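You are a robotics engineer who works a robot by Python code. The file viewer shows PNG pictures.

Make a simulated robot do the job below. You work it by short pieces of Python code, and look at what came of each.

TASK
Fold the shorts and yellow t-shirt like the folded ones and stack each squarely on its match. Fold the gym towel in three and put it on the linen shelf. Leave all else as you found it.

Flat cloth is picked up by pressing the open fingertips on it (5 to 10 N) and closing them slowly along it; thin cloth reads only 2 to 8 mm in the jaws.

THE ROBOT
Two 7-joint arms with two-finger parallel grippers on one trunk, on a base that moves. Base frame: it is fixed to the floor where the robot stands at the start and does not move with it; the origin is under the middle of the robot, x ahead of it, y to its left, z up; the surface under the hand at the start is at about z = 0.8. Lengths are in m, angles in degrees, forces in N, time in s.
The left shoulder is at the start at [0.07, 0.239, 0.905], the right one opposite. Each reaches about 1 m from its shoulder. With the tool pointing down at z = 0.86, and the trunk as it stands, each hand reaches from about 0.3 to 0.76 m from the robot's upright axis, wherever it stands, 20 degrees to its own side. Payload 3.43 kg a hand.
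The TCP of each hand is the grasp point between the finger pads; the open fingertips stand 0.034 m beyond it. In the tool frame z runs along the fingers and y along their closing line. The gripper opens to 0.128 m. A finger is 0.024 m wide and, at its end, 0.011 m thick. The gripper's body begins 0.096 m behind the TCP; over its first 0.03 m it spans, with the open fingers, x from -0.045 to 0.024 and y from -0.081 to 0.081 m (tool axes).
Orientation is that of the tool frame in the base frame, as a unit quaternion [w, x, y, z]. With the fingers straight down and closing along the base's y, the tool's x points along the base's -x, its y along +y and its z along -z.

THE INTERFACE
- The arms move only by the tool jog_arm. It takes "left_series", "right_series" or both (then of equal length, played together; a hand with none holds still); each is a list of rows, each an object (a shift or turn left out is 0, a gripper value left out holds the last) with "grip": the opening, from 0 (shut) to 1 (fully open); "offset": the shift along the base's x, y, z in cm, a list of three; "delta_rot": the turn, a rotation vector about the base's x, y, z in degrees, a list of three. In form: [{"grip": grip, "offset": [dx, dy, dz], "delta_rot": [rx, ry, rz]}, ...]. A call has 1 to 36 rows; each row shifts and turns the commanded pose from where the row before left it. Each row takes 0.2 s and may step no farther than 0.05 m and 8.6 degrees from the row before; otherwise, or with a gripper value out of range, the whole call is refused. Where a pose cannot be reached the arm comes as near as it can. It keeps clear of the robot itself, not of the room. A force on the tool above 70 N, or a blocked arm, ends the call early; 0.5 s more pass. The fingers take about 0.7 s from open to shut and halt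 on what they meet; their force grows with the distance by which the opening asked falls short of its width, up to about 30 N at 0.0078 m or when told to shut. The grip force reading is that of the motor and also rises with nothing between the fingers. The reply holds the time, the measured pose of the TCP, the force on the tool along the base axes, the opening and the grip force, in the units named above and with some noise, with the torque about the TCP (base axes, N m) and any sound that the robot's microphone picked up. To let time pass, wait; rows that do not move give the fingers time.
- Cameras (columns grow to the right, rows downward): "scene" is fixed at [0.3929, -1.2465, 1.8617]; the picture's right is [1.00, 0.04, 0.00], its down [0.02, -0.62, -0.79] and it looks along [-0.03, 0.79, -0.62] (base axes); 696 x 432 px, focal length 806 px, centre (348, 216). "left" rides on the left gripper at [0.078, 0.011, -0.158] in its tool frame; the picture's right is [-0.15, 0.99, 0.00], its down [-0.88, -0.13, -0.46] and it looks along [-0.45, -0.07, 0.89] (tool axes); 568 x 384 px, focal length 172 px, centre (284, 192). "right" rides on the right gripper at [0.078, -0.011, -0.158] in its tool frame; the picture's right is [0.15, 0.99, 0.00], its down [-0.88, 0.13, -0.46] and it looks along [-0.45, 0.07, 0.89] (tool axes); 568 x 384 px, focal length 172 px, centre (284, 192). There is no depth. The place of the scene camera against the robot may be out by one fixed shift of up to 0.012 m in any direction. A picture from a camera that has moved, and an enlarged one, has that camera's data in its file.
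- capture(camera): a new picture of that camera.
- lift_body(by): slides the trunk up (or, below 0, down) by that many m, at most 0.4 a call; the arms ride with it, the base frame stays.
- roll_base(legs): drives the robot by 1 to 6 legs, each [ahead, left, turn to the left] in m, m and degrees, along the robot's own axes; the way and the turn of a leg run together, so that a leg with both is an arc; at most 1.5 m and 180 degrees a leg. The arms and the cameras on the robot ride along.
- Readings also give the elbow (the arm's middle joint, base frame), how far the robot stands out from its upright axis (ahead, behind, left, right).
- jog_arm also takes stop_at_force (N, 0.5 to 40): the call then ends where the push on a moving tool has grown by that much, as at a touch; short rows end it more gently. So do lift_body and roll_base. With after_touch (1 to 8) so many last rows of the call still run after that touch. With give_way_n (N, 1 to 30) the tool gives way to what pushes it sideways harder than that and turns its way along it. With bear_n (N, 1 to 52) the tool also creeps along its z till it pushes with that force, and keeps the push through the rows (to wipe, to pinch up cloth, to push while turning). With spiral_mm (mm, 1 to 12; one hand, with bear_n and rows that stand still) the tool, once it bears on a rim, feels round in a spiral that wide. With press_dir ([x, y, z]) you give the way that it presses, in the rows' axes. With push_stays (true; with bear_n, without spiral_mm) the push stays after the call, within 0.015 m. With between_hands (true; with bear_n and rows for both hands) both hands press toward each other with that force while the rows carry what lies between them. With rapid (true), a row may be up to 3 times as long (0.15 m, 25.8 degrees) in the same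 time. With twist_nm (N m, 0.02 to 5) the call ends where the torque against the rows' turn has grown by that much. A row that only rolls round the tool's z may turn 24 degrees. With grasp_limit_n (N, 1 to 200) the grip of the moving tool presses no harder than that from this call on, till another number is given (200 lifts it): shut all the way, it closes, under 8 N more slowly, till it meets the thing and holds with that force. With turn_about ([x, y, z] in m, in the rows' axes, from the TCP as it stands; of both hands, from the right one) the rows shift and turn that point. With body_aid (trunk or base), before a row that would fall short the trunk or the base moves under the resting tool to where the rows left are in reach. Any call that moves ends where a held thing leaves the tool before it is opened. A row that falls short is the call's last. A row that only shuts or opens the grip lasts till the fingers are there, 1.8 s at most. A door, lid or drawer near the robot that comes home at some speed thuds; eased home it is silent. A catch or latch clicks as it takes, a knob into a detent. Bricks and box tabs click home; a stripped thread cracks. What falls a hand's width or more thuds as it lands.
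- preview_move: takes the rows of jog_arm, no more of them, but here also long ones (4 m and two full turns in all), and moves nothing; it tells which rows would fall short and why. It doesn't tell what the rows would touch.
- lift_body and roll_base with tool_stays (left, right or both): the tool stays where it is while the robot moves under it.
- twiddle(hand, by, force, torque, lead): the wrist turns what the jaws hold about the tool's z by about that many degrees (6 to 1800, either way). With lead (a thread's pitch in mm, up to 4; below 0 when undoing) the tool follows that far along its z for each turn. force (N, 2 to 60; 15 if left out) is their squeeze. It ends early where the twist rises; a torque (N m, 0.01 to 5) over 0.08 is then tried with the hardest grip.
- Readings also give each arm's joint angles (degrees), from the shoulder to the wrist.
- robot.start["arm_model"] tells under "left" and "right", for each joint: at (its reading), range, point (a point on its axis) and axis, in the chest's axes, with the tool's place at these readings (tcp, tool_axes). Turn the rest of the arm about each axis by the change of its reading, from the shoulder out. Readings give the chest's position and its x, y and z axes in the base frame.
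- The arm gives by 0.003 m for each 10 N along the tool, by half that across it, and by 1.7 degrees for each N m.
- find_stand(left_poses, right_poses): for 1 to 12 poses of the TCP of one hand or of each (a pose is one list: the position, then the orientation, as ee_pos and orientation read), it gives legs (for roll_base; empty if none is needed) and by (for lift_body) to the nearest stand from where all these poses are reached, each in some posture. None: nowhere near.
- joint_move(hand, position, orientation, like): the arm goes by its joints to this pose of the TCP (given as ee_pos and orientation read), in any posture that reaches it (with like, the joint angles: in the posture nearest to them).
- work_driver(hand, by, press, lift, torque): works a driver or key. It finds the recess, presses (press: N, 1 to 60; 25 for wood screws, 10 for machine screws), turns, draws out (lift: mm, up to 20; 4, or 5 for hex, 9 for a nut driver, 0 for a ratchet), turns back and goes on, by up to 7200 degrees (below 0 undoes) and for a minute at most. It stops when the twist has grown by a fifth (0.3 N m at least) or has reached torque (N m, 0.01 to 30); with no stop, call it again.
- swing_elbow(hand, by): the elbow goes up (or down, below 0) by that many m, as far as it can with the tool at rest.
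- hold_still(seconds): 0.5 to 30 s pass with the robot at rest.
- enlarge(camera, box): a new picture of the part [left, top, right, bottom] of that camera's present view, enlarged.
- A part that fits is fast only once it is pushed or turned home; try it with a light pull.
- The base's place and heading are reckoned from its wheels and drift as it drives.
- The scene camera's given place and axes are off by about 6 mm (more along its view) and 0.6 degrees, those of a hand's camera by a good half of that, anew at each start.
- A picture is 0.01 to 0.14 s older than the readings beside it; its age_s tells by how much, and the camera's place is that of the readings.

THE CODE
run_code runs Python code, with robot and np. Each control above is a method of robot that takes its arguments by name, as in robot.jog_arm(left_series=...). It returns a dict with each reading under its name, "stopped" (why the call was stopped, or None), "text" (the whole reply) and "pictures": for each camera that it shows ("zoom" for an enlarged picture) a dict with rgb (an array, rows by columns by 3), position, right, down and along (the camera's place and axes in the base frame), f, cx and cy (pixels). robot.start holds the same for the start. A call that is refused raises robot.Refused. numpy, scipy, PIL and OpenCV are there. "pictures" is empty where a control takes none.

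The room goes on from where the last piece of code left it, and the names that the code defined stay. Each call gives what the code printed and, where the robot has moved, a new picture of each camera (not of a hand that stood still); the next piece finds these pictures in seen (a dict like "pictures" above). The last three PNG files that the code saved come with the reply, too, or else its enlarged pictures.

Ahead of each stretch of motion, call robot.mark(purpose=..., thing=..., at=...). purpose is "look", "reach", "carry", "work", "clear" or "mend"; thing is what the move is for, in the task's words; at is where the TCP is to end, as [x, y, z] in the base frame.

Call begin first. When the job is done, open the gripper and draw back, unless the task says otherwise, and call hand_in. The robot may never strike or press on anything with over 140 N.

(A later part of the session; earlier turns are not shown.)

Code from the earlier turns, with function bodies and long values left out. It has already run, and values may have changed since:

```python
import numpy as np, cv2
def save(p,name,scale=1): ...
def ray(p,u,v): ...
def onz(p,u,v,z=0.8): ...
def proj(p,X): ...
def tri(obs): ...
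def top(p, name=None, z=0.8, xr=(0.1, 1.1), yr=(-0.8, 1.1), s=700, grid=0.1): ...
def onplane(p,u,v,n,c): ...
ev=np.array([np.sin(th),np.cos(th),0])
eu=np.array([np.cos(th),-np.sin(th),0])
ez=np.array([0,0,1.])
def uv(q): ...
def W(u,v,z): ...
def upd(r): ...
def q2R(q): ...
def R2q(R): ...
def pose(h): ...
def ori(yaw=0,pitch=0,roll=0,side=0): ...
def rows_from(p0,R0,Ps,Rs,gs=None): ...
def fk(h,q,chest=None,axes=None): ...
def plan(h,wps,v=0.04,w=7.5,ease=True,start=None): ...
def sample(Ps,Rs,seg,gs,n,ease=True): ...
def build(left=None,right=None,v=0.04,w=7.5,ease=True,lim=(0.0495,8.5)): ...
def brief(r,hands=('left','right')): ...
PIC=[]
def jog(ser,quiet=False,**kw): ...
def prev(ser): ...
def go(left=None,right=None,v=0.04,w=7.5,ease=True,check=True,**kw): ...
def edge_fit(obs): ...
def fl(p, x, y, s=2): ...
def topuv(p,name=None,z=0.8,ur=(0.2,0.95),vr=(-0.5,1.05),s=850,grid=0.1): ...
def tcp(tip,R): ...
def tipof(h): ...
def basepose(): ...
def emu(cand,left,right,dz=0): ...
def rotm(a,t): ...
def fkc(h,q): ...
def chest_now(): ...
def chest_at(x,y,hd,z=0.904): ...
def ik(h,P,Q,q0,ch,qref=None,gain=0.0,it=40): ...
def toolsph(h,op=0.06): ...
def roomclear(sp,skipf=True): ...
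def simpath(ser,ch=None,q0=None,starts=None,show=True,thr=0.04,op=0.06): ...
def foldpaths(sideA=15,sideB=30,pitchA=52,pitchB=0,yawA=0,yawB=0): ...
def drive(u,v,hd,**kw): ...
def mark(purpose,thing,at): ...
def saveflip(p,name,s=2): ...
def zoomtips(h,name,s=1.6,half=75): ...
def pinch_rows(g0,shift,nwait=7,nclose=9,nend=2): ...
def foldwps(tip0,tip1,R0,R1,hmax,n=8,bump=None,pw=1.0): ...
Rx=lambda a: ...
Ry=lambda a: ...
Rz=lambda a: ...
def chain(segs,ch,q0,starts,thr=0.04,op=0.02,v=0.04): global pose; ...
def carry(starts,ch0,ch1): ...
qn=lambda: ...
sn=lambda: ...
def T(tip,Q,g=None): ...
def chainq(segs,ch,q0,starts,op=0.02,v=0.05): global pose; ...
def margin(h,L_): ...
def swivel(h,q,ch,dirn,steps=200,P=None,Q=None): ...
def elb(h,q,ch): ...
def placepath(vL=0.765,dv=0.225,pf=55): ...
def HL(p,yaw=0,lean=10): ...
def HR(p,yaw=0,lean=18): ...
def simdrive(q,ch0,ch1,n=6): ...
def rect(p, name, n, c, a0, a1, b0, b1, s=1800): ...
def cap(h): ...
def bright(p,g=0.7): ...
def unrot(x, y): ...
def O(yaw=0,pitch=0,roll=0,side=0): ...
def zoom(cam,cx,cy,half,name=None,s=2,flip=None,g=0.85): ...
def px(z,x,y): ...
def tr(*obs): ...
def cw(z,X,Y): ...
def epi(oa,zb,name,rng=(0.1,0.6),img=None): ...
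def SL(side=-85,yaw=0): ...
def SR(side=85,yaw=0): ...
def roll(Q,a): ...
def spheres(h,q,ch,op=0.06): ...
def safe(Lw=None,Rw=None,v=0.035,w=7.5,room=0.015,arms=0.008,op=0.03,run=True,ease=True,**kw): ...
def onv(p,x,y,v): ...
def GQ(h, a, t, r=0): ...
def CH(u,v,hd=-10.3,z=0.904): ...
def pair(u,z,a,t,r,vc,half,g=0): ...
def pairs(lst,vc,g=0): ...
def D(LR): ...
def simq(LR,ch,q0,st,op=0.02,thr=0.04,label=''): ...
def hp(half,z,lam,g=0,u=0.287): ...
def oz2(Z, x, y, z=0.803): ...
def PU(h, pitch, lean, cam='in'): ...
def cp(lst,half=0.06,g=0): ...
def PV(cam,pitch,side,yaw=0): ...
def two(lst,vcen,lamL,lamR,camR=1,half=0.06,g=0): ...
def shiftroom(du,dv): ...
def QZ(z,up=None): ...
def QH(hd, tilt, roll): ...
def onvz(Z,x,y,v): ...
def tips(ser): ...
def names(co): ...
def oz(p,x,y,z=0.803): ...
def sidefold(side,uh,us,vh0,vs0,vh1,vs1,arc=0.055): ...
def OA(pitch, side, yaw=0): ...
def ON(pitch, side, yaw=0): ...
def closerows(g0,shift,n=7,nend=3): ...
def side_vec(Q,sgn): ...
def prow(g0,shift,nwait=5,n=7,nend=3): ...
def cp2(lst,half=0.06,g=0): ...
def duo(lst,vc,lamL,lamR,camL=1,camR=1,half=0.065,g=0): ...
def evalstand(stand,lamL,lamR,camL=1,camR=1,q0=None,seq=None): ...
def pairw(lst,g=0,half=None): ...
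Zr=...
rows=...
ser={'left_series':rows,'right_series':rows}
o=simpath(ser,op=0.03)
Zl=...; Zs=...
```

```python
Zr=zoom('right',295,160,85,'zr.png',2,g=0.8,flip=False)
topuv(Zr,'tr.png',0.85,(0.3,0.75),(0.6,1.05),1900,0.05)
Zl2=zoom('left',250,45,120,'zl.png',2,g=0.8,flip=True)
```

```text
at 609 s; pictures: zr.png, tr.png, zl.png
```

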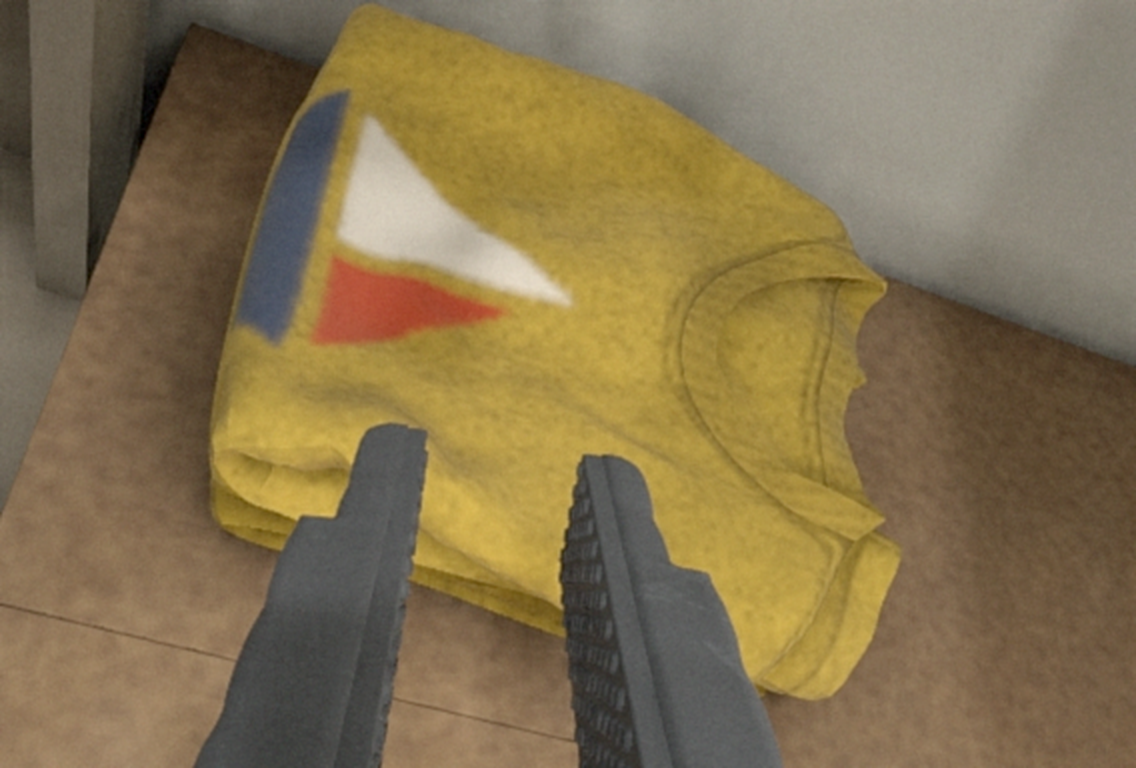

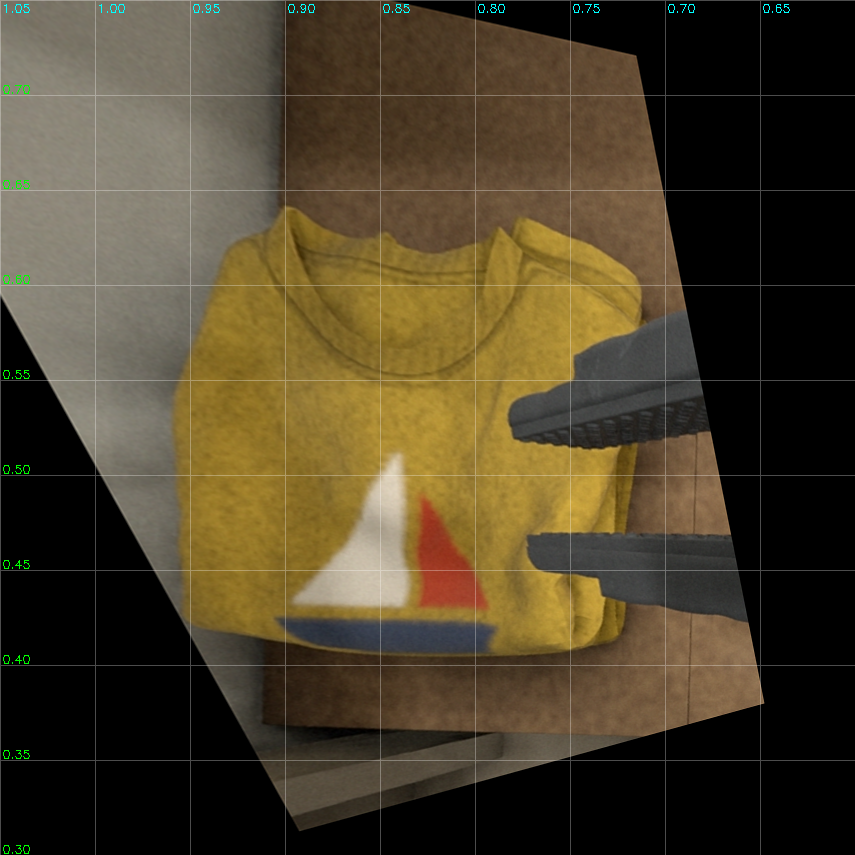

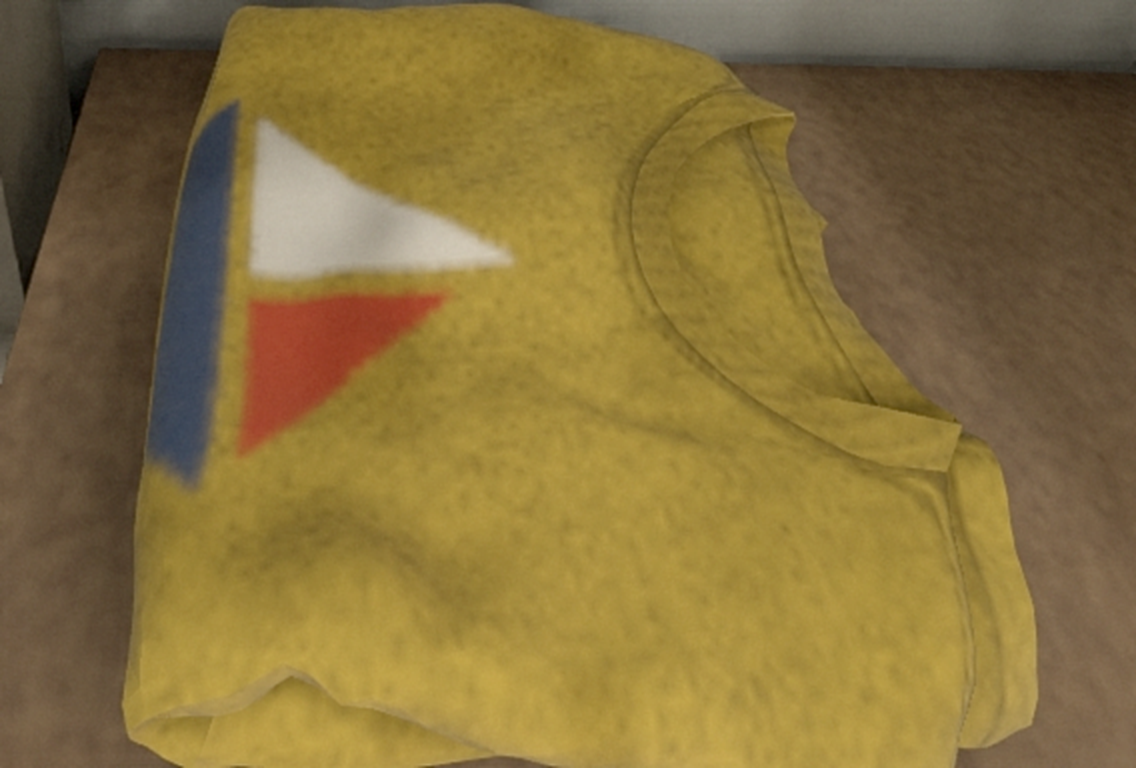

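```python
for nm,a,b in [('Lnear',(237,8),(362,5)),('Lmid',(520,7),(640,90)),('Lshoulder',(715,57),(838,215)),('Lcollar',(795,115),(886,284)),('Lhemtip',(825,222),(865,380)),('Rcollar',(961,426),(885,520)),('hemcornerR',(1002,478),(900,547)),('hemfoldR',(1030,722),(828,697)),('Rnear',(128,738),(215,470)),('sail',(513,262),(572,302)),('whiteL',(260,120),(368,117)),('neckR',(945,470),(855,538))]:
    print(nm,tr((Zl2,*a),(Zr,*b)))
Zr2=zoom('right',330,190,47,'zr.png',2,g=0.8,flip=False)
Zl3=zoom('left',175,32,47,'zl.png',2,g=0.8,flip=True)
```

```text
Lnear (array([0.419, 0.94 , 0.859]), array([0.003, 0.003]))
Lmid (array([0.525, 0.927, 0.873]), array([0.001, 0.001]))
Lshoulder (array([0.618, 0.925, 0.851]), array([0.002, 0.002]))
Lcollar (array([0.634, 0.89 , 0.856]), array([0.002, 0.002]))
Lhemtip (array([0.632, 0.855, 0.84 ]), array([0.002, 0.002]))
Rcollar (array([0.627, 0.784, 0.851]), array([0.002, 0.002]))
hemcornerR (array([0.626, 0.77 , 0.856]), array([0.003, 0.003]))
hemfoldR (array([0.625, 0.732, 0.816]), array([0.002, 0.002]))
Rnear (array([0.407, 0.747, 0.842]), array([0.003, 0.003]))
sail (array([0.508, 0.837, 0.853]), array([0.003, 0.003]))
whiteL (array([0.429, 0.888, 0.857]), array([0.003, 0.003]))
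neckR (array([0.615, 0.775, 0.849]), array([0.002, 0.002]))
at 609 s; pictures: zr.png, zl.png
```

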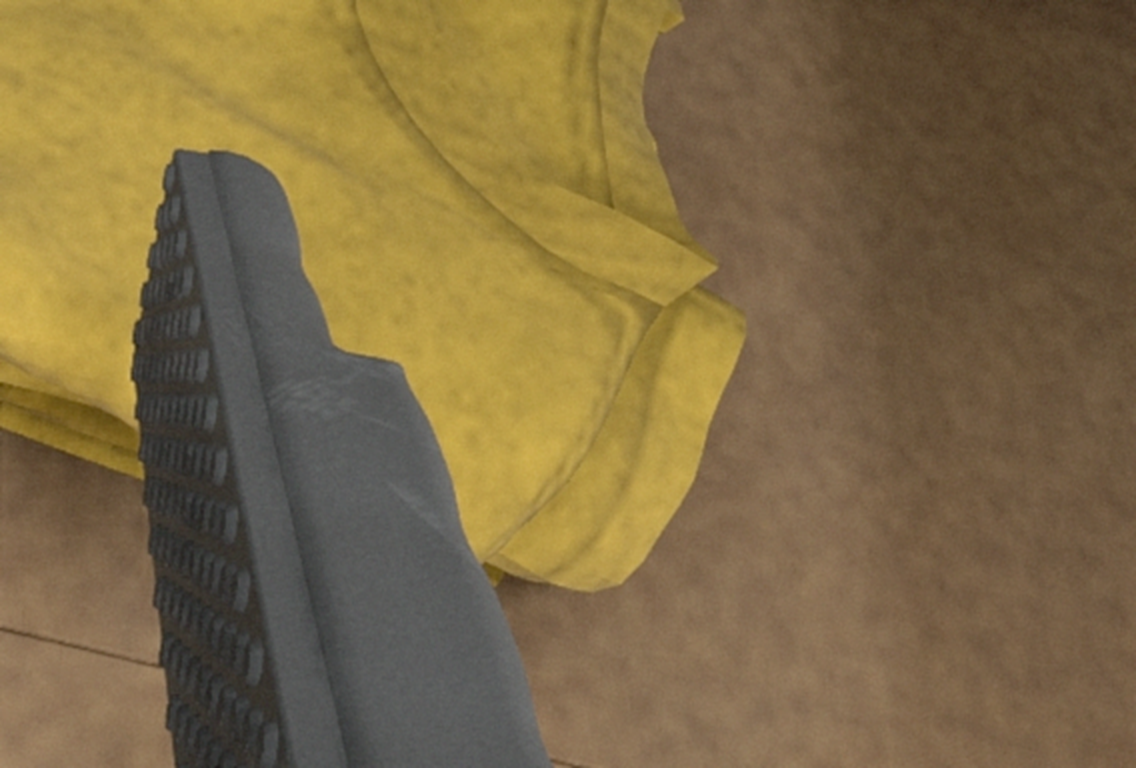

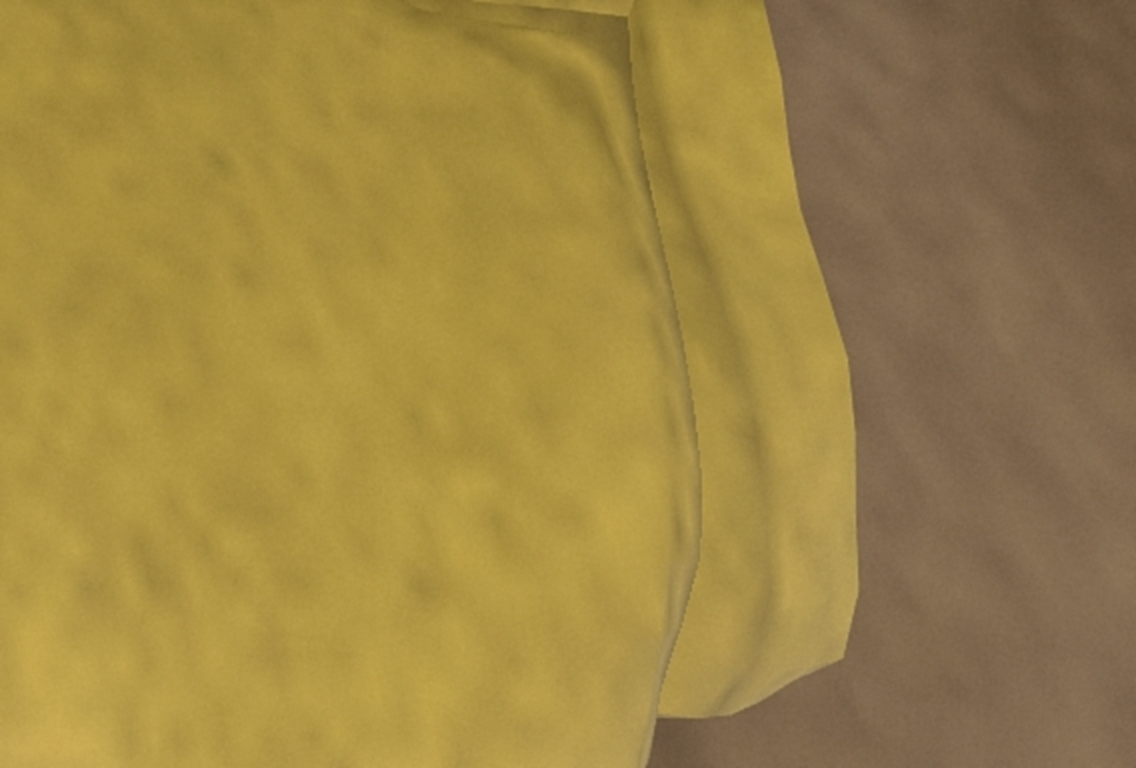

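```python
Qn=PV(1,14,62)
Ra=[T(W(0.53,0.68,0.89),PV(1,14,58),0.36),T(W(0.578,0.69,0.84),Qn,0.36),T(W(0.58,0.708,0.826),Qn,0.36),T(W(0.58,0.735,0.836),Qn,0.36),T(W(0.58,0.752,0.848),Qn,0.36)]
mark('mend','yellow t-shirt',Ra[-1][0])
r=safe(None,Ra,v=0.016,room=0.008,op=0.045)
if r:
    Zl2=zoom('left',230,45,120,'zl.png',2,g=0.8,flip=True)
    Zr=zoom('right',284,150,110,'zr.png',2,g=0.8,flip=False)
```

```text
clear: {('right', 'table'): (0.036, 'row', 12, 'sph', 11), ('right', 'shelf'): (0.01, 'row', 1, 'sph', 46)} arms 0.081 1 ikerr {'right': np.float64(0.0)}
  end q right [ 89.   1. -99.  48. -83.  20. -17.]
rows 17 margins {'right': (24, 2)}
t 613.5 stopped: None
  right [0.6964, 0.6081, 0.8625] uv [0.576 0.723 0.863] F [0.9, -2.4, -3.2] open 0.0461 gf 0.0 elb [0.495, 0.096, 1.012] q [90.1, 0.6, -99.6, 48.7, -84.2, 19.6, -15.6]
   right joints allow a turn about the tool's z of [280.0, -150.0];   trunk travel left (down, up) [-0.497, 0.443];   robot x, y, heading [-0.0445, 0.0829, 24.8];   chest position [-0.0417, 0.0843, 1.0167];   stops so far 1;
at 613 s; pictures: scene, right, zl.png, zr.png
```

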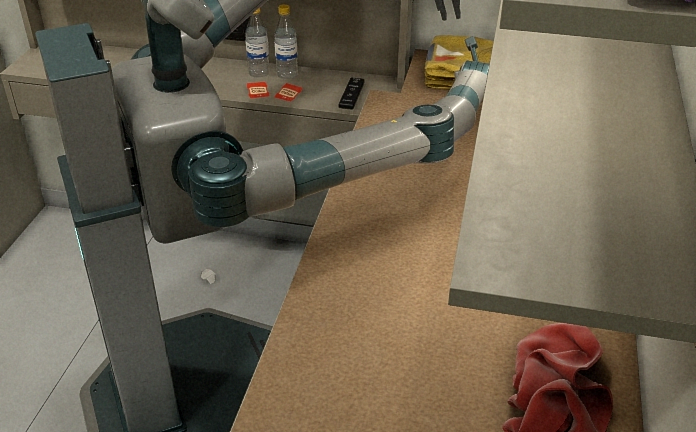

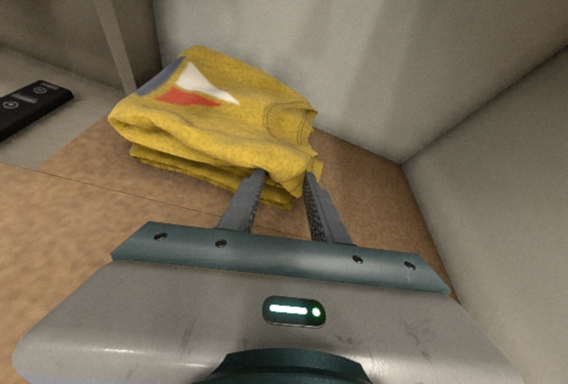

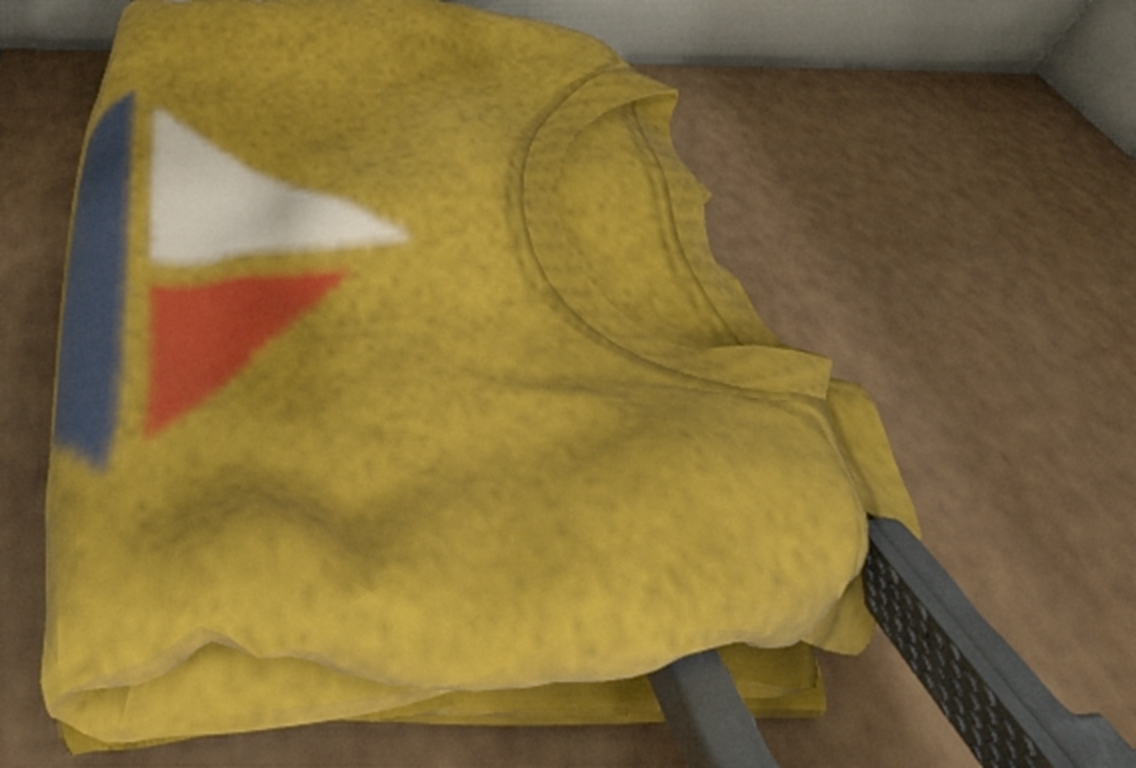

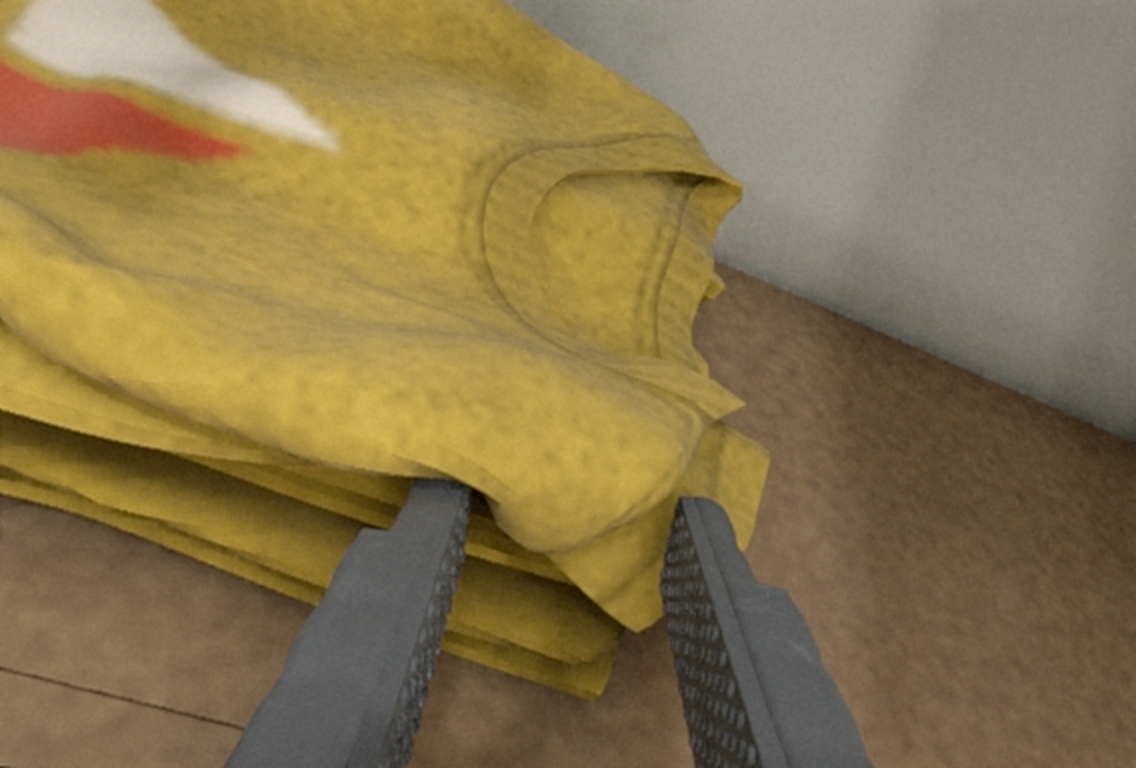

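```python
Ra=[T(W(0.579,0.725,0.848),Qn,0.36),T(W(0.565,0.68,0.86),Qn,0.36),T(W(0.50,0.62,0.92),PV(1,16,56),0.36)]
mark('clear','yellow t-shirt',Ra[-1][0])
r=safe(None,Ra,v=0.025,room=0.008,op=0.045)
if r:
    Zl2=zoom('left',250,75,120,'zl.png',2,g=0.8,flip=True)
    Zr=zoom('right',284,125,90,'zr.png',2,g=0.8,flip=False)
    topuv(cap('left'),'tl.png',0.853,(0.3,0.75),(0.6,1.05),1900,0.05)
```

```text
clear: {('right', 'shelf'): (-0.011, 'row', 8, 'sph', 35)} arms 0.114 0 ikerr {'right': np.float64(0.0)}
  end q right [ 105.   18. -104.   93. -121.   34.   36.]
rows 9 margins {'right': (26, 2)}
NOT MOVED every row is in reach 0.11356147456165011 -0.011 1.167085287111523e-06
at 613 s; pictures: scene
```

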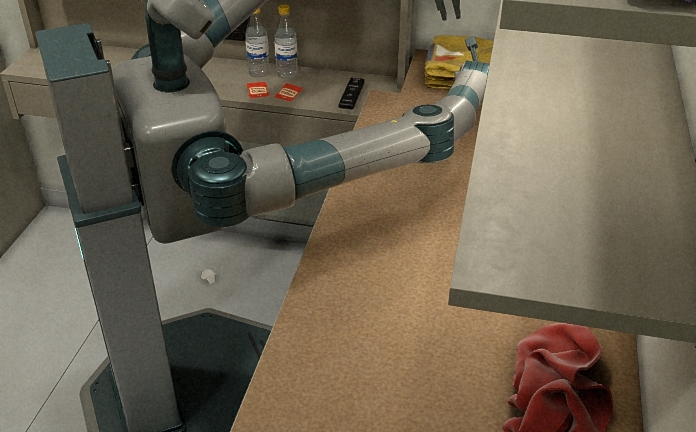

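```python
Ra=[T(W(0.579,0.725,0.848),Qn,0.36),T(W(0.565,0.69,0.856),Qn,0.36),T(W(0.45,0.66,0.90),PV(1,20,56),0.36)]
mark('clear','yellow t-shirt',Ra[-1][0])
r=safe(None,Ra,v=0.025,room=0.012,op=0.045)
if r:
    Zl2=zoom('left',250,75,120,'zl.png',2,g=0.8,flip=True)
    Zr=zoom('right',320,135,90,'zr.png',2,g=0.8,flip=False)
    topuv(cap('left'),'tl.png',0.853,(0.3,0.75),(0.6,1.05),1900,0.05)
```

```text
clear: {('right', 'shelf'): (0.016, 'row', 8, 'sph', 35)} arms 0.099 6 ikerr {'right': np.float64(0.0)}
  end q right [ 101.   11. -102.   92. -132.   41.   43.]
rows 9 margins {'right': (26, 2)}
t 616.4 stopped: None
  right [0.5483, 0.5418, 0.9193] uv [0.443 0.631 0.919] F [1.0, -1.6, -2.7] open 0.0461 gf 0.0 elb [0.519, 0.024, 1.094] q [101.2, 10.6, -100.7, 92.6, -130.9, 42.0, 41.9]
   right joints allow a turn about the tool's z of [190.0, -280.0];   trunk travel left (down, up) [-0.497, 0.443];   robot x, y, heading [-0.0445, 0.0829, 24.8];   chest position [-0.0419, 0.084, 1.0167];   stops so far 1;
at 616 s; pictures: scene, right, zl.png, zr.png, tl.png
```

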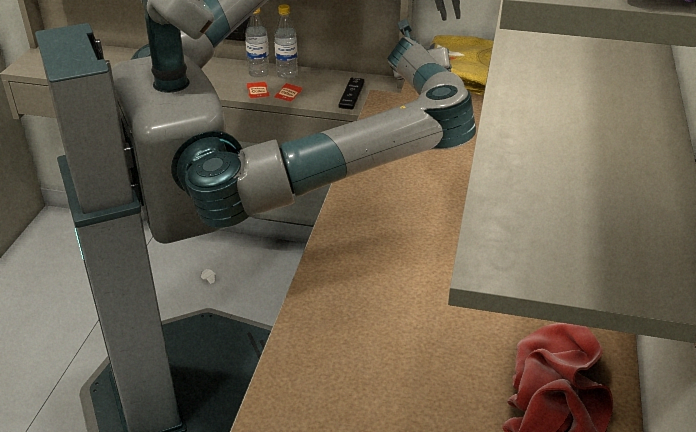

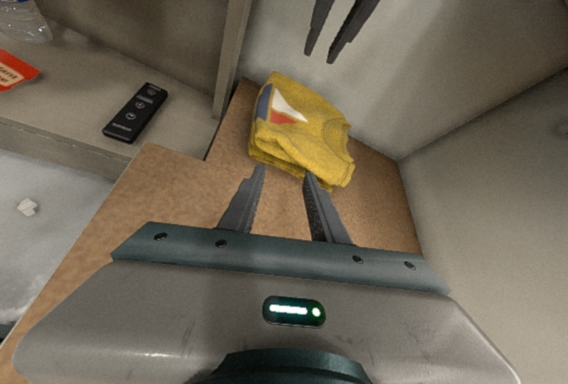

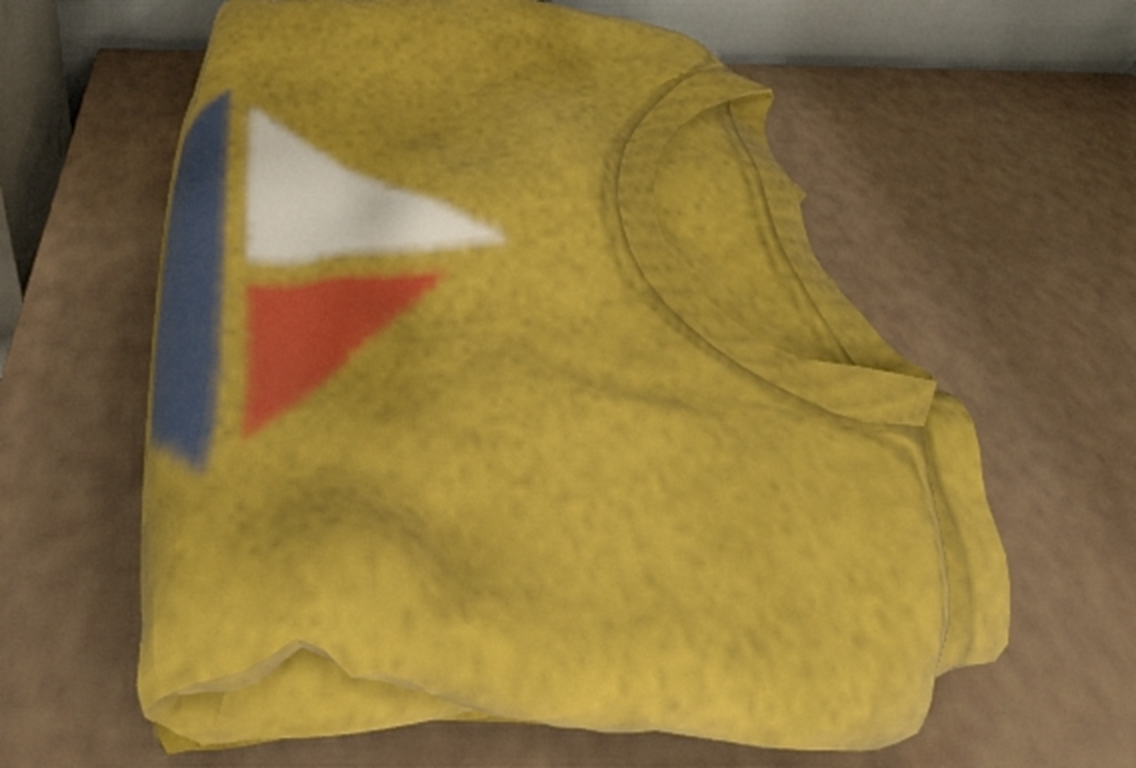

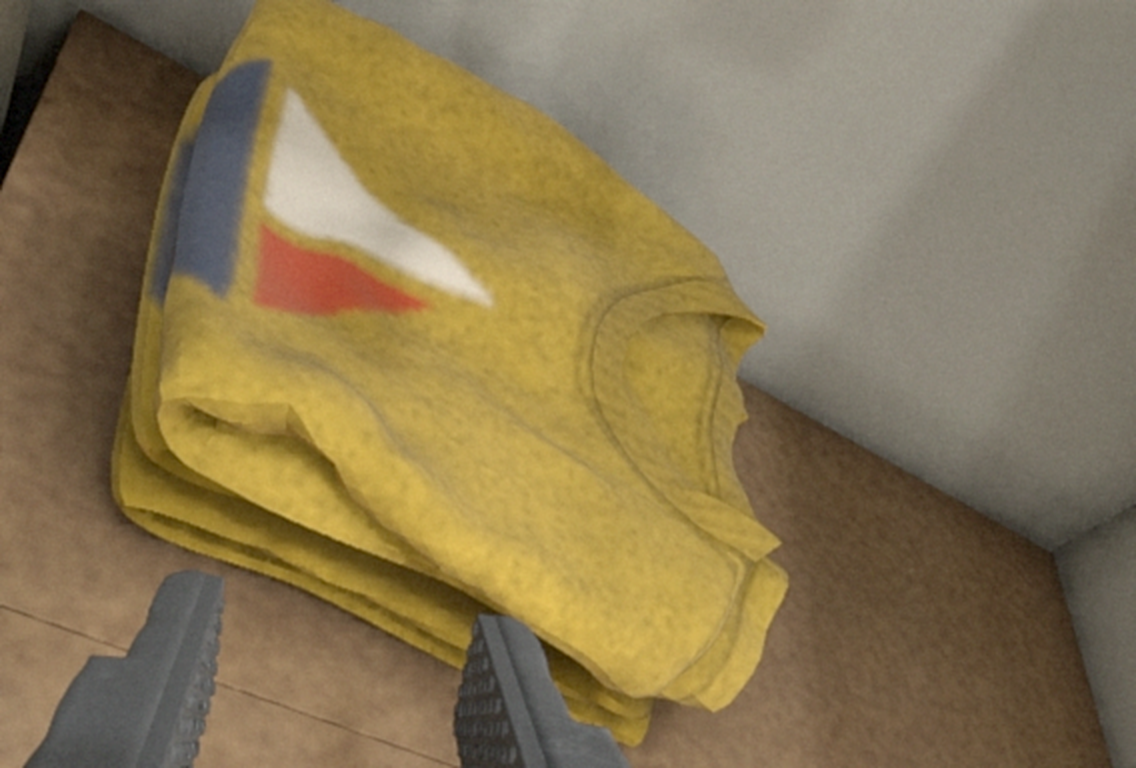

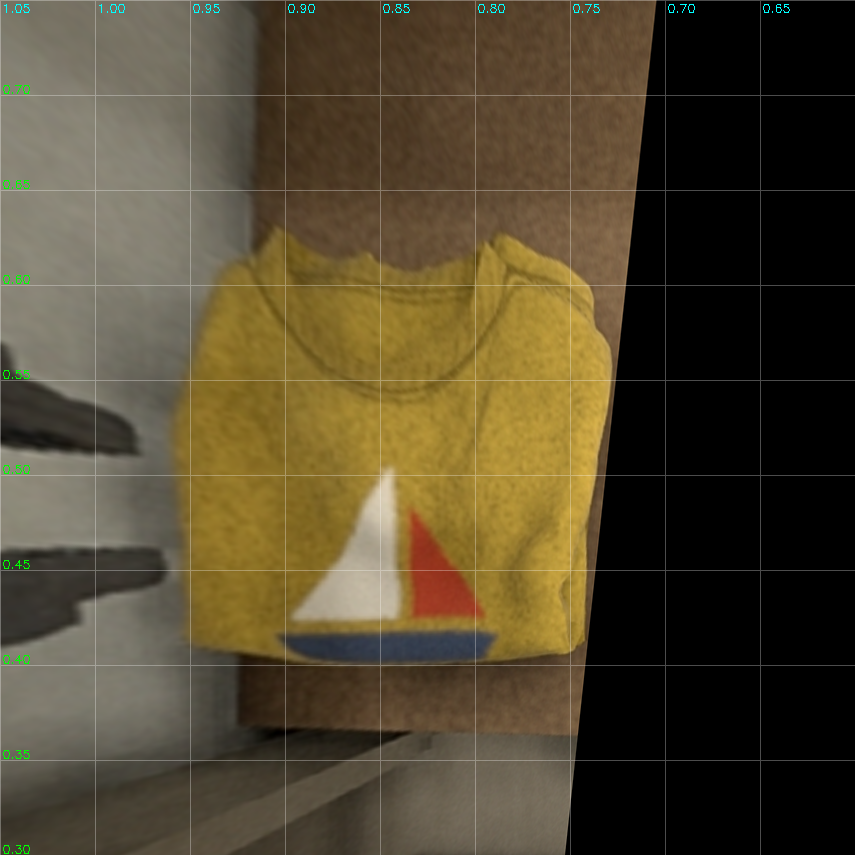

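```python
Zt=zoom('scene',570,375,90,'zs.png',2,g=0.75)
print(len(PIC))
```

```text
0
at 616 s; pictures: zs.png
```

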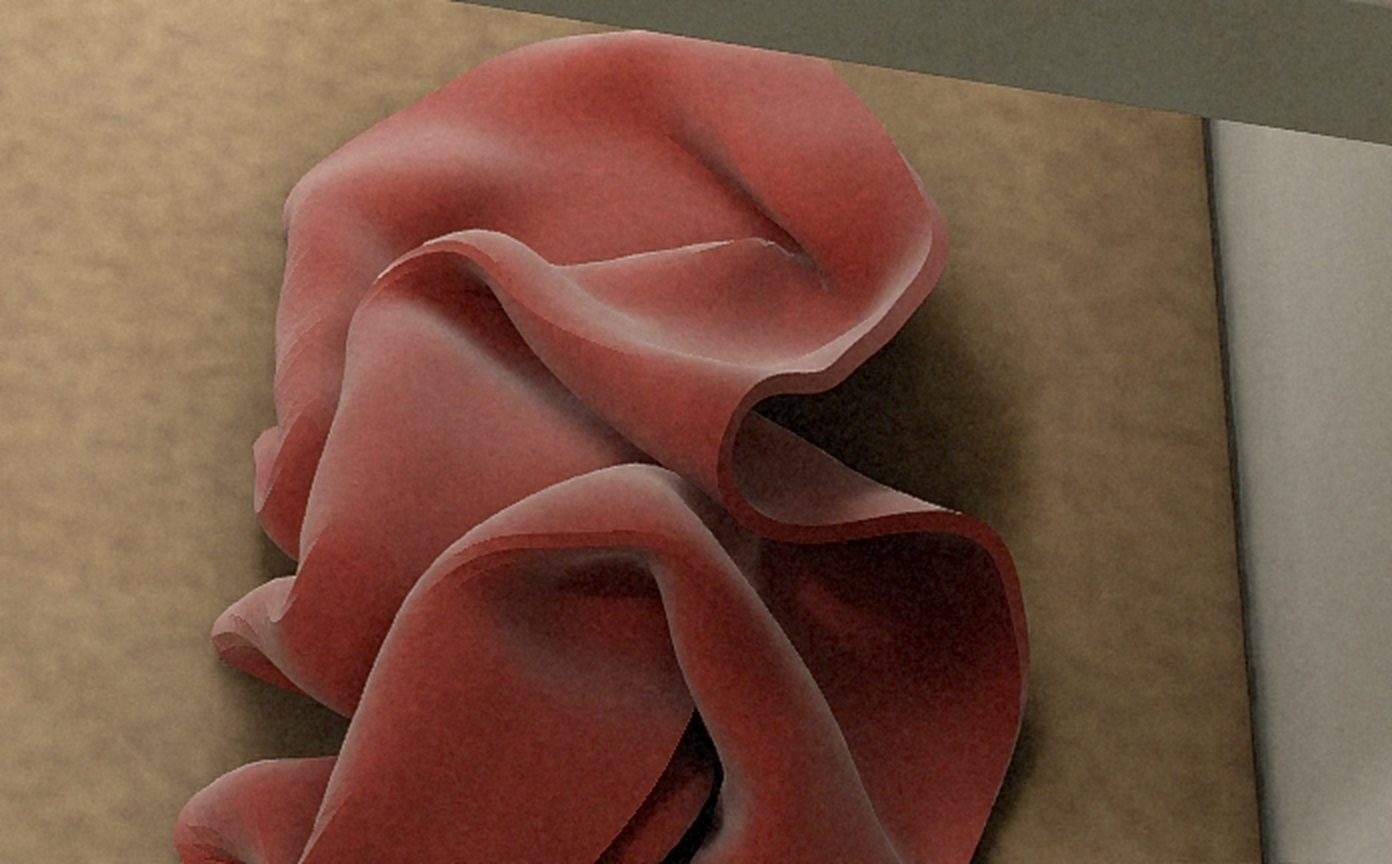

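```python
ch=chest_now()
La=[T(W(0.40,0.70,1.0),PV(-1,20,15,20),0.3),T(W(0.32,0.50,1.0),OA(35,0,10),0.3)]
Ra=[T(W(0.43,0.50,0.93),PV(1,28,42,15),0.36),T(W(0.44,0.27,0.96),PV(1,35,20,35),0.36)]
q1,s1=simq((La,Ra),ch,qn(),sn(),label='in',thr=0.05)
chT=CH(-0.12,-0.13,-10.3,1.016)
simdrive(q1,ch,chT)
s2=carry(s1,ch,chT);print({h:uv(s2[h][0]).round(3) for h in s2})
Lb=[T(W(0.56,0.0,0.93),OA(45,0),0.3),T(W(0.70,-0.04,0.88),OA(48,0),0.3)]
Rb=[T(W(0.56,-0.29,0.94),PV(1,45,15),0.36),T(W(0.64,-0.30,0.92),PV(1,48,15),0.36)]
q2,s3=simq((Lb,Rb),chT,q1,s2,label='look')
q3,s4=simq(([T(W(0.78,-0.07,0.812),OA(45,0),0.3)],None),chT,q2,s3,label='grasp')
```

```text
in | l n19 e0.000 mg(16, 4) j11 q[138, 44, -112, 128, -86, 61, 60] el[-0.22, 0.64, 1.25] | r n19 e0.000 mg(5, 4) j7 q[134, 49, -112, 139, -97, 55, 0] el[0.52, -0.11, 1.22] arms0.10 {'r:shelf': (-0.021, 3, 35)}
drive {('right', 'shelf'): (0.017, 0.0, 35)}
{'left': array([0.414, 0.01 , 1.027]), 'right': array([ 0.38 , -0.268,  0.985])}
look | l n9 e0.000 mg(16, 4) j9 q[115, 20, -121, 94, -120, 56, 90] el[0.28, 0.28, 1.17] | r n9 e0.000 mg(8, 4) j5 q[119, 42, -118, 109, -117, 43, -13] el[0.36, -0.58, 1.16] arms0.14 {'l:shelf': (0.036, 6, 28)}
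grasp | l n4 e0.000 mg(25, 3) j8 q[104, 10, -121, 70, -112, 48, 77] el[0.33, 0.22, 1.11] arms-0.08 {}
at 616 s; pictures: none, as the robot has not moved
```

```python
La=[T(W(0.42,0.76,0.99),PV(-1,18,20,15),0.3),T(W(0.32,0.66,0.99),PV(-1,25,10,60),0.3)]
Ra=[T(W(0.41,0.62,0.91),PV(1,22,50,8),0.36),T(W(0.38,0.52,0.93),PV(1,28,40,20),0.36)]
q1,s1=simq((La,Ra),ch,qn(),sn(),label='in',thr=0.05)
for st in ((-0.13,-0.15,-10.3),(-0.13,-0.2,-3)):
    chT=CH(*st,1.016)
    simdrive(q1,ch,chT,n=12)
    s2=carry(s1,ch,chT);print({h:uv(s2[h][0]).round(3) for h in s2})
    Lb=[T(W(0.57,0.08,0.94),OA(42,0),0.3),T(W(0.70,-0.02,0.88),OA(48,0),0.3)]
    Rb=[T(W(0.52,-0.22,0.93),PV(1,40,20),0.36),T(W(0.62,-0.33,0.92),PV(1,48,15),0.36)]
    q2,s3=simq((Lb,Rb),chT,q1,s2,label='look')
    q3,s4=simq(([T(W(0.78,-0.07,0.812),OA(45,0),0.3)],Rb[-1:]),chT,q2,s3,label='grasp')
```

```text
in | l n10 e0.000 mg(27, 6) j11 q[133, 31, -120, 101, -81, 88, -4] el[-0.13, 0.63, 1.27] | r n10 e0.000 mg(28, 4) j3 q[116, 20, -105, 116, -115, 47, 28] el[0.5, 0.13, 1.19] arms0.06 {'r:shelf': (-0.005, 8, 35)}
drive {('right', 'shelf'): (-0.005, 0.0, 35), ('left', 'shelf'): (0.045, 1.0, 10)}
{'left': array([0.504, 0.101, 1.02 ]), 'right': array([ 0.465, -0.055,  0.952])}
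look | l n19 e0.000 mg(28, 6) j7 q[112, 25, -118, 94, -121, 56, 84] el[0.26, 0.3, 1.15] | r n19 e0.000 mg(23, 4) j4 q[121, 43, -122, 111, -117, 42, -12] el[0.34, -0.61, 1.17] arms0.06 {'l:shelf': (0.026, 16, 28)}
grasp | l n4 e0.000 mg(29, 3) j9 q[102, 13, -118, 68, -114, 49, 73] el[0.32, 0.22, 1.09] | r n4 e0.000 mg(25, 3) j0 q[121, 43, -122, 111, -117, 42, -12] el[0.34, -0.61, 1.17] arms0.17 {}
drive {('right', 'shelf'): (-0.005, 0.0, 35)}
{'left': array([0.467, 0.129, 1.02 ]), 'right': array([ 0.448, -0.03 ,  0.952])}
look | l n17 e0.000 mg(28, 3) j8 q[110, 21, -116, 88, -119, 51, 77] el[0.23, 0.27, 1.15] | r n17 e0.000 mg(19, 4) j4 q[123, 48, -123, 116, -122, 48, -4] el[0.39, -0.63, 1.17] arms0.06 {'l:shelf': (0.025, 14, 28)}
grasp | l n4 e0.000 mg(30, 2) j9 q[100, 7, -115, 61, -110, 46, 63] el[0.3, 0.18, 1.08] | r n4 e0.000 mg(24, 3) j0 q[123, 48, -123, 116, -122, 48, -4] el[0.39, -0.63, 1.17] arms0.17 {}
at 616 s; pictures: none, as the robot has not moved
```

```python
La=[T(W(0.38,0.78,0.99),PV(-1,15,15,15),0.3),T(W(0.29,0.72,1.0),PV(-1,15,0,55),0.3)]
q1,s1=simq((La,None),ch,qn(),sn(),label='in',thr=0.05)
chT=CH(-0.14,-0.16,-10.3,1.016)
simdrive(q1,ch,chT,n=12)
s2=carry(s1,ch,chT);print({h:uv(s2[h][0]).round(3) for h in s2})
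Lb=[T(W(0.58,0.10,0.94),OA(42,0),0.3),T(W(0.70,-0.0,0.88),OA(48,0),0.3)]
Rb=[T(W(0.60,-0.2,0.92),PV(1,36,32),0.36),T(W(0.62,-0.33,0.92),PV(1,48,15),0.36)]
q2,s3=simq((Lb,Rb),chT,q1,s2,label='look')
```

```text
in | l n9 e0.000 mg(29, 3) j9 q[132, 43, -117, 93, -74, 86, -27] el[-0.21, 0.65, 1.23] arms0.07 {}
drive {('right', 'shelf'): (0.016, 0.0, 35), ('left', 'shelf'): (0.031, 1.0, 10)}
{'left': array([0.506, 0.165, 1.032]), 'right': array([0.588, 0.008, 0.919])}
look | l n18 e0.000 mg(26, 3) j10 q[113, 27, -119, 93, -120, 53, 81] el[0.25, 0.3, 1.15] | r n18 e0.000 mg(23, 3) j8 q[123, 40, -124, 109, -117, 39, -10] el[0.34, -0.61, 1.19] arms0.11 {'l:shelf': (0.024, 15, 28)}
at 616 s; pictures: none, as the robot has not moved
```

```python
mark('reach','gym towel',W(0.76,-0.06,0.84))
r=safe(La,None,v=0.04,room=0.015)
if r:
    simdrive(qn(),chest_now(),chT,n=12)
    drive(-0.14,-0.16,-10.3)
    shiftroom(0.005,0)
    simq((Lb,Rb),chest_now(),qn(),sn(),label='look')
```

```text
clear: {} arms 0.07 2 ikerr {'left': np.float64(0.0)}
  end q left [ 132.   43. -117.   93.  -74.   86.  -27.]
rows 10 margins {'left': (29, 3)}
t 618.9 stopped: None
  left [0.4079, 0.6494, 1.0329] uv [0.285 0.712 1.033] F [-0.1, 0.2, 0.4] open 0.0381 gf 0.1 elb [0.034, 0.681, 1.232] q [133.2, 43.3, -117.8, 93.1, -73.5, 86.1, -26.6]
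   left joints allow a turn about the tool's z of [140.0, -200.0];   trunk travel left (down, up) [-0.497, 0.443];   robot x, y, heading [-0.0445, 0.0829, 24.8];   chest position [-0.0427, 0.0841, 1.0158];   stops so far 1;
drive {('right', 'shelf'): (0.018, 0.0, 35), ('left', 'shelf'): (0.036, 1.0, 10)}
t 621.4 stopped: None
  left [0.533, 0.0656, 1.0334] uv [0.513 0.16  1.033] F [0.0, 0.1, 0.5] open 0.0381 gf 0.1 elb [0.248, 0.31, 1.232] q [133.2, 43.4, -117.8, 93.1, -73.5, 86.1, -26.8]
  right [0.5843, -0.1038, 0.9191] uv [0.593 0.002 0.919] F [0.2, -1.9, -3.0] open 0.0461 gf 0.0 elb [0.257, -0.506, 1.092] q [101.1, 10.6, -100.6, 92.5, -131.1, 41.9, 41.9]
   trunk travel left (down, up) [-0.496, 0.444];   robot x, y, heading [-0.1682, -0.1278, -11.2];   chest position [-0.1632, -0.1295, 1.0158];   stops so far 1;
base uv [-0.143 -0.156  0.   ]
look | l n19 e0.000 mg(25, 3) j9 q[114, 28, -121, 94, -121, 53, 83] el[0.25, 0.3, 1.16] | r n19 e0.000 mg(23, 3) j8 q[122, 40, -124, 108, -117, 39, -11] el[0.34, -0.6, 1.19] arms0.11 {'l:shelf': (0.023, 0, 10)}
at 621 s; pictures: scene, right, left
```

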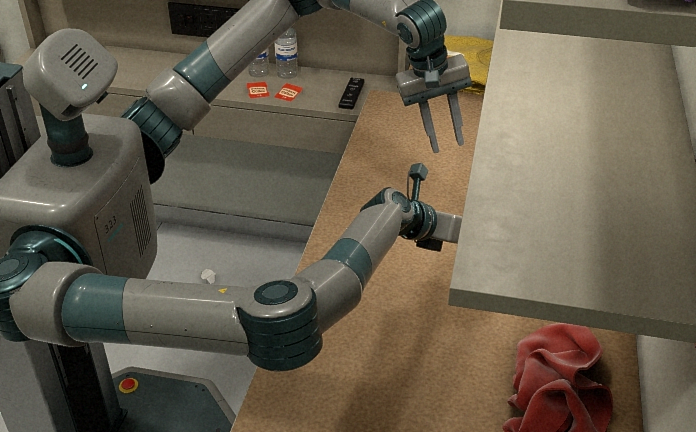

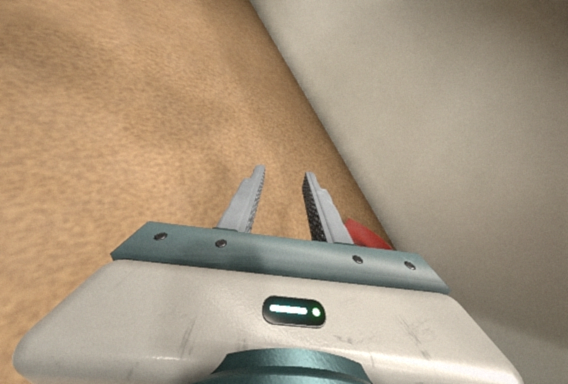

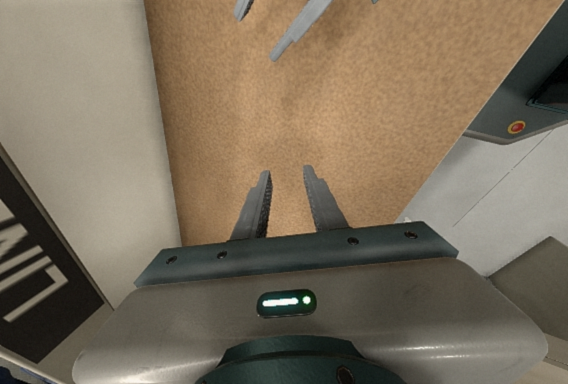

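```python
Lb=[T(W(0.50,0.14,0.95),PV(-1,28,0,70),0.3),T(W(0.60,0.08,0.90),OA(44,0),0.3),T(W(0.71,-0.02,0.87),OA(48,0),0.3)]
Rb=[T(W(0.595,-0.08,0.91),PV(1,28,44),0.36),T(W(0.61,-0.22,0.92),PV(1,38,28),0.36),T(W(0.64,-0.33,0.92),PV(1,48,15),0.36)]
r=safe(Lb,Rb,v=0.04,room=0.015)
if r:
    Zl=zoom('left',380,140,180,'zl.png',2,g=0.7,flip=False)
    Zr=zoom('right',350,130,160,'zr.png',2,g=0.7,flip=False)
```

```text
clear: {('left', 'shelf'): (0.023, 'row', 7, 'sph', 28)} arms 0.095 2 ikerr {'left': np.float64(0.0), 'right': np.float64(0.0)}
  end q left [ 113.   25. -122.   91. -120.   52.   84.]
  end q right [ 122.   38. -125.  104. -114.   37.  -14.]
rows 19 margins {'left': (19, 3), 'right': (22, 3)}
t 626.6 stopped: None
  left [0.6708, -0.1422, 0.8926] uv [ 0.685 -0.02   0.893] F [0.0, 0.0, 1.5] open 0.0381 gf 0.1 elb [0.348, 0.183, 1.143] q [110.8, 26.8, -117.3, 91.8, -121.9, 55.3, 82.3]
  right [0.5453, -0.4443, 0.9417] uv [ 0.616 -0.34   0.942] F [0.9, -1.6, -2.1] open 0.0461 gf 0.0 elb [0.111, -0.6839, 1.175] q [119.8, 39.4, -120.6, 104.8, -114.6, 39.7, -15.3]
   left joints allow a turn about the tool's z of [270.0, -140.0];   right joints allow a turn about the tool's z of [250.0, -170.0];   trunk travel left (down, up) [-0.496, 0.444];   robot x, y, heading [-0.1682, -0.1278, -11.2];   chest position [-0.1631, -0.131, 1.0164];   stops so far 1;
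at 627 s; pictures: scene, right, left, zl.png, zr.png
```

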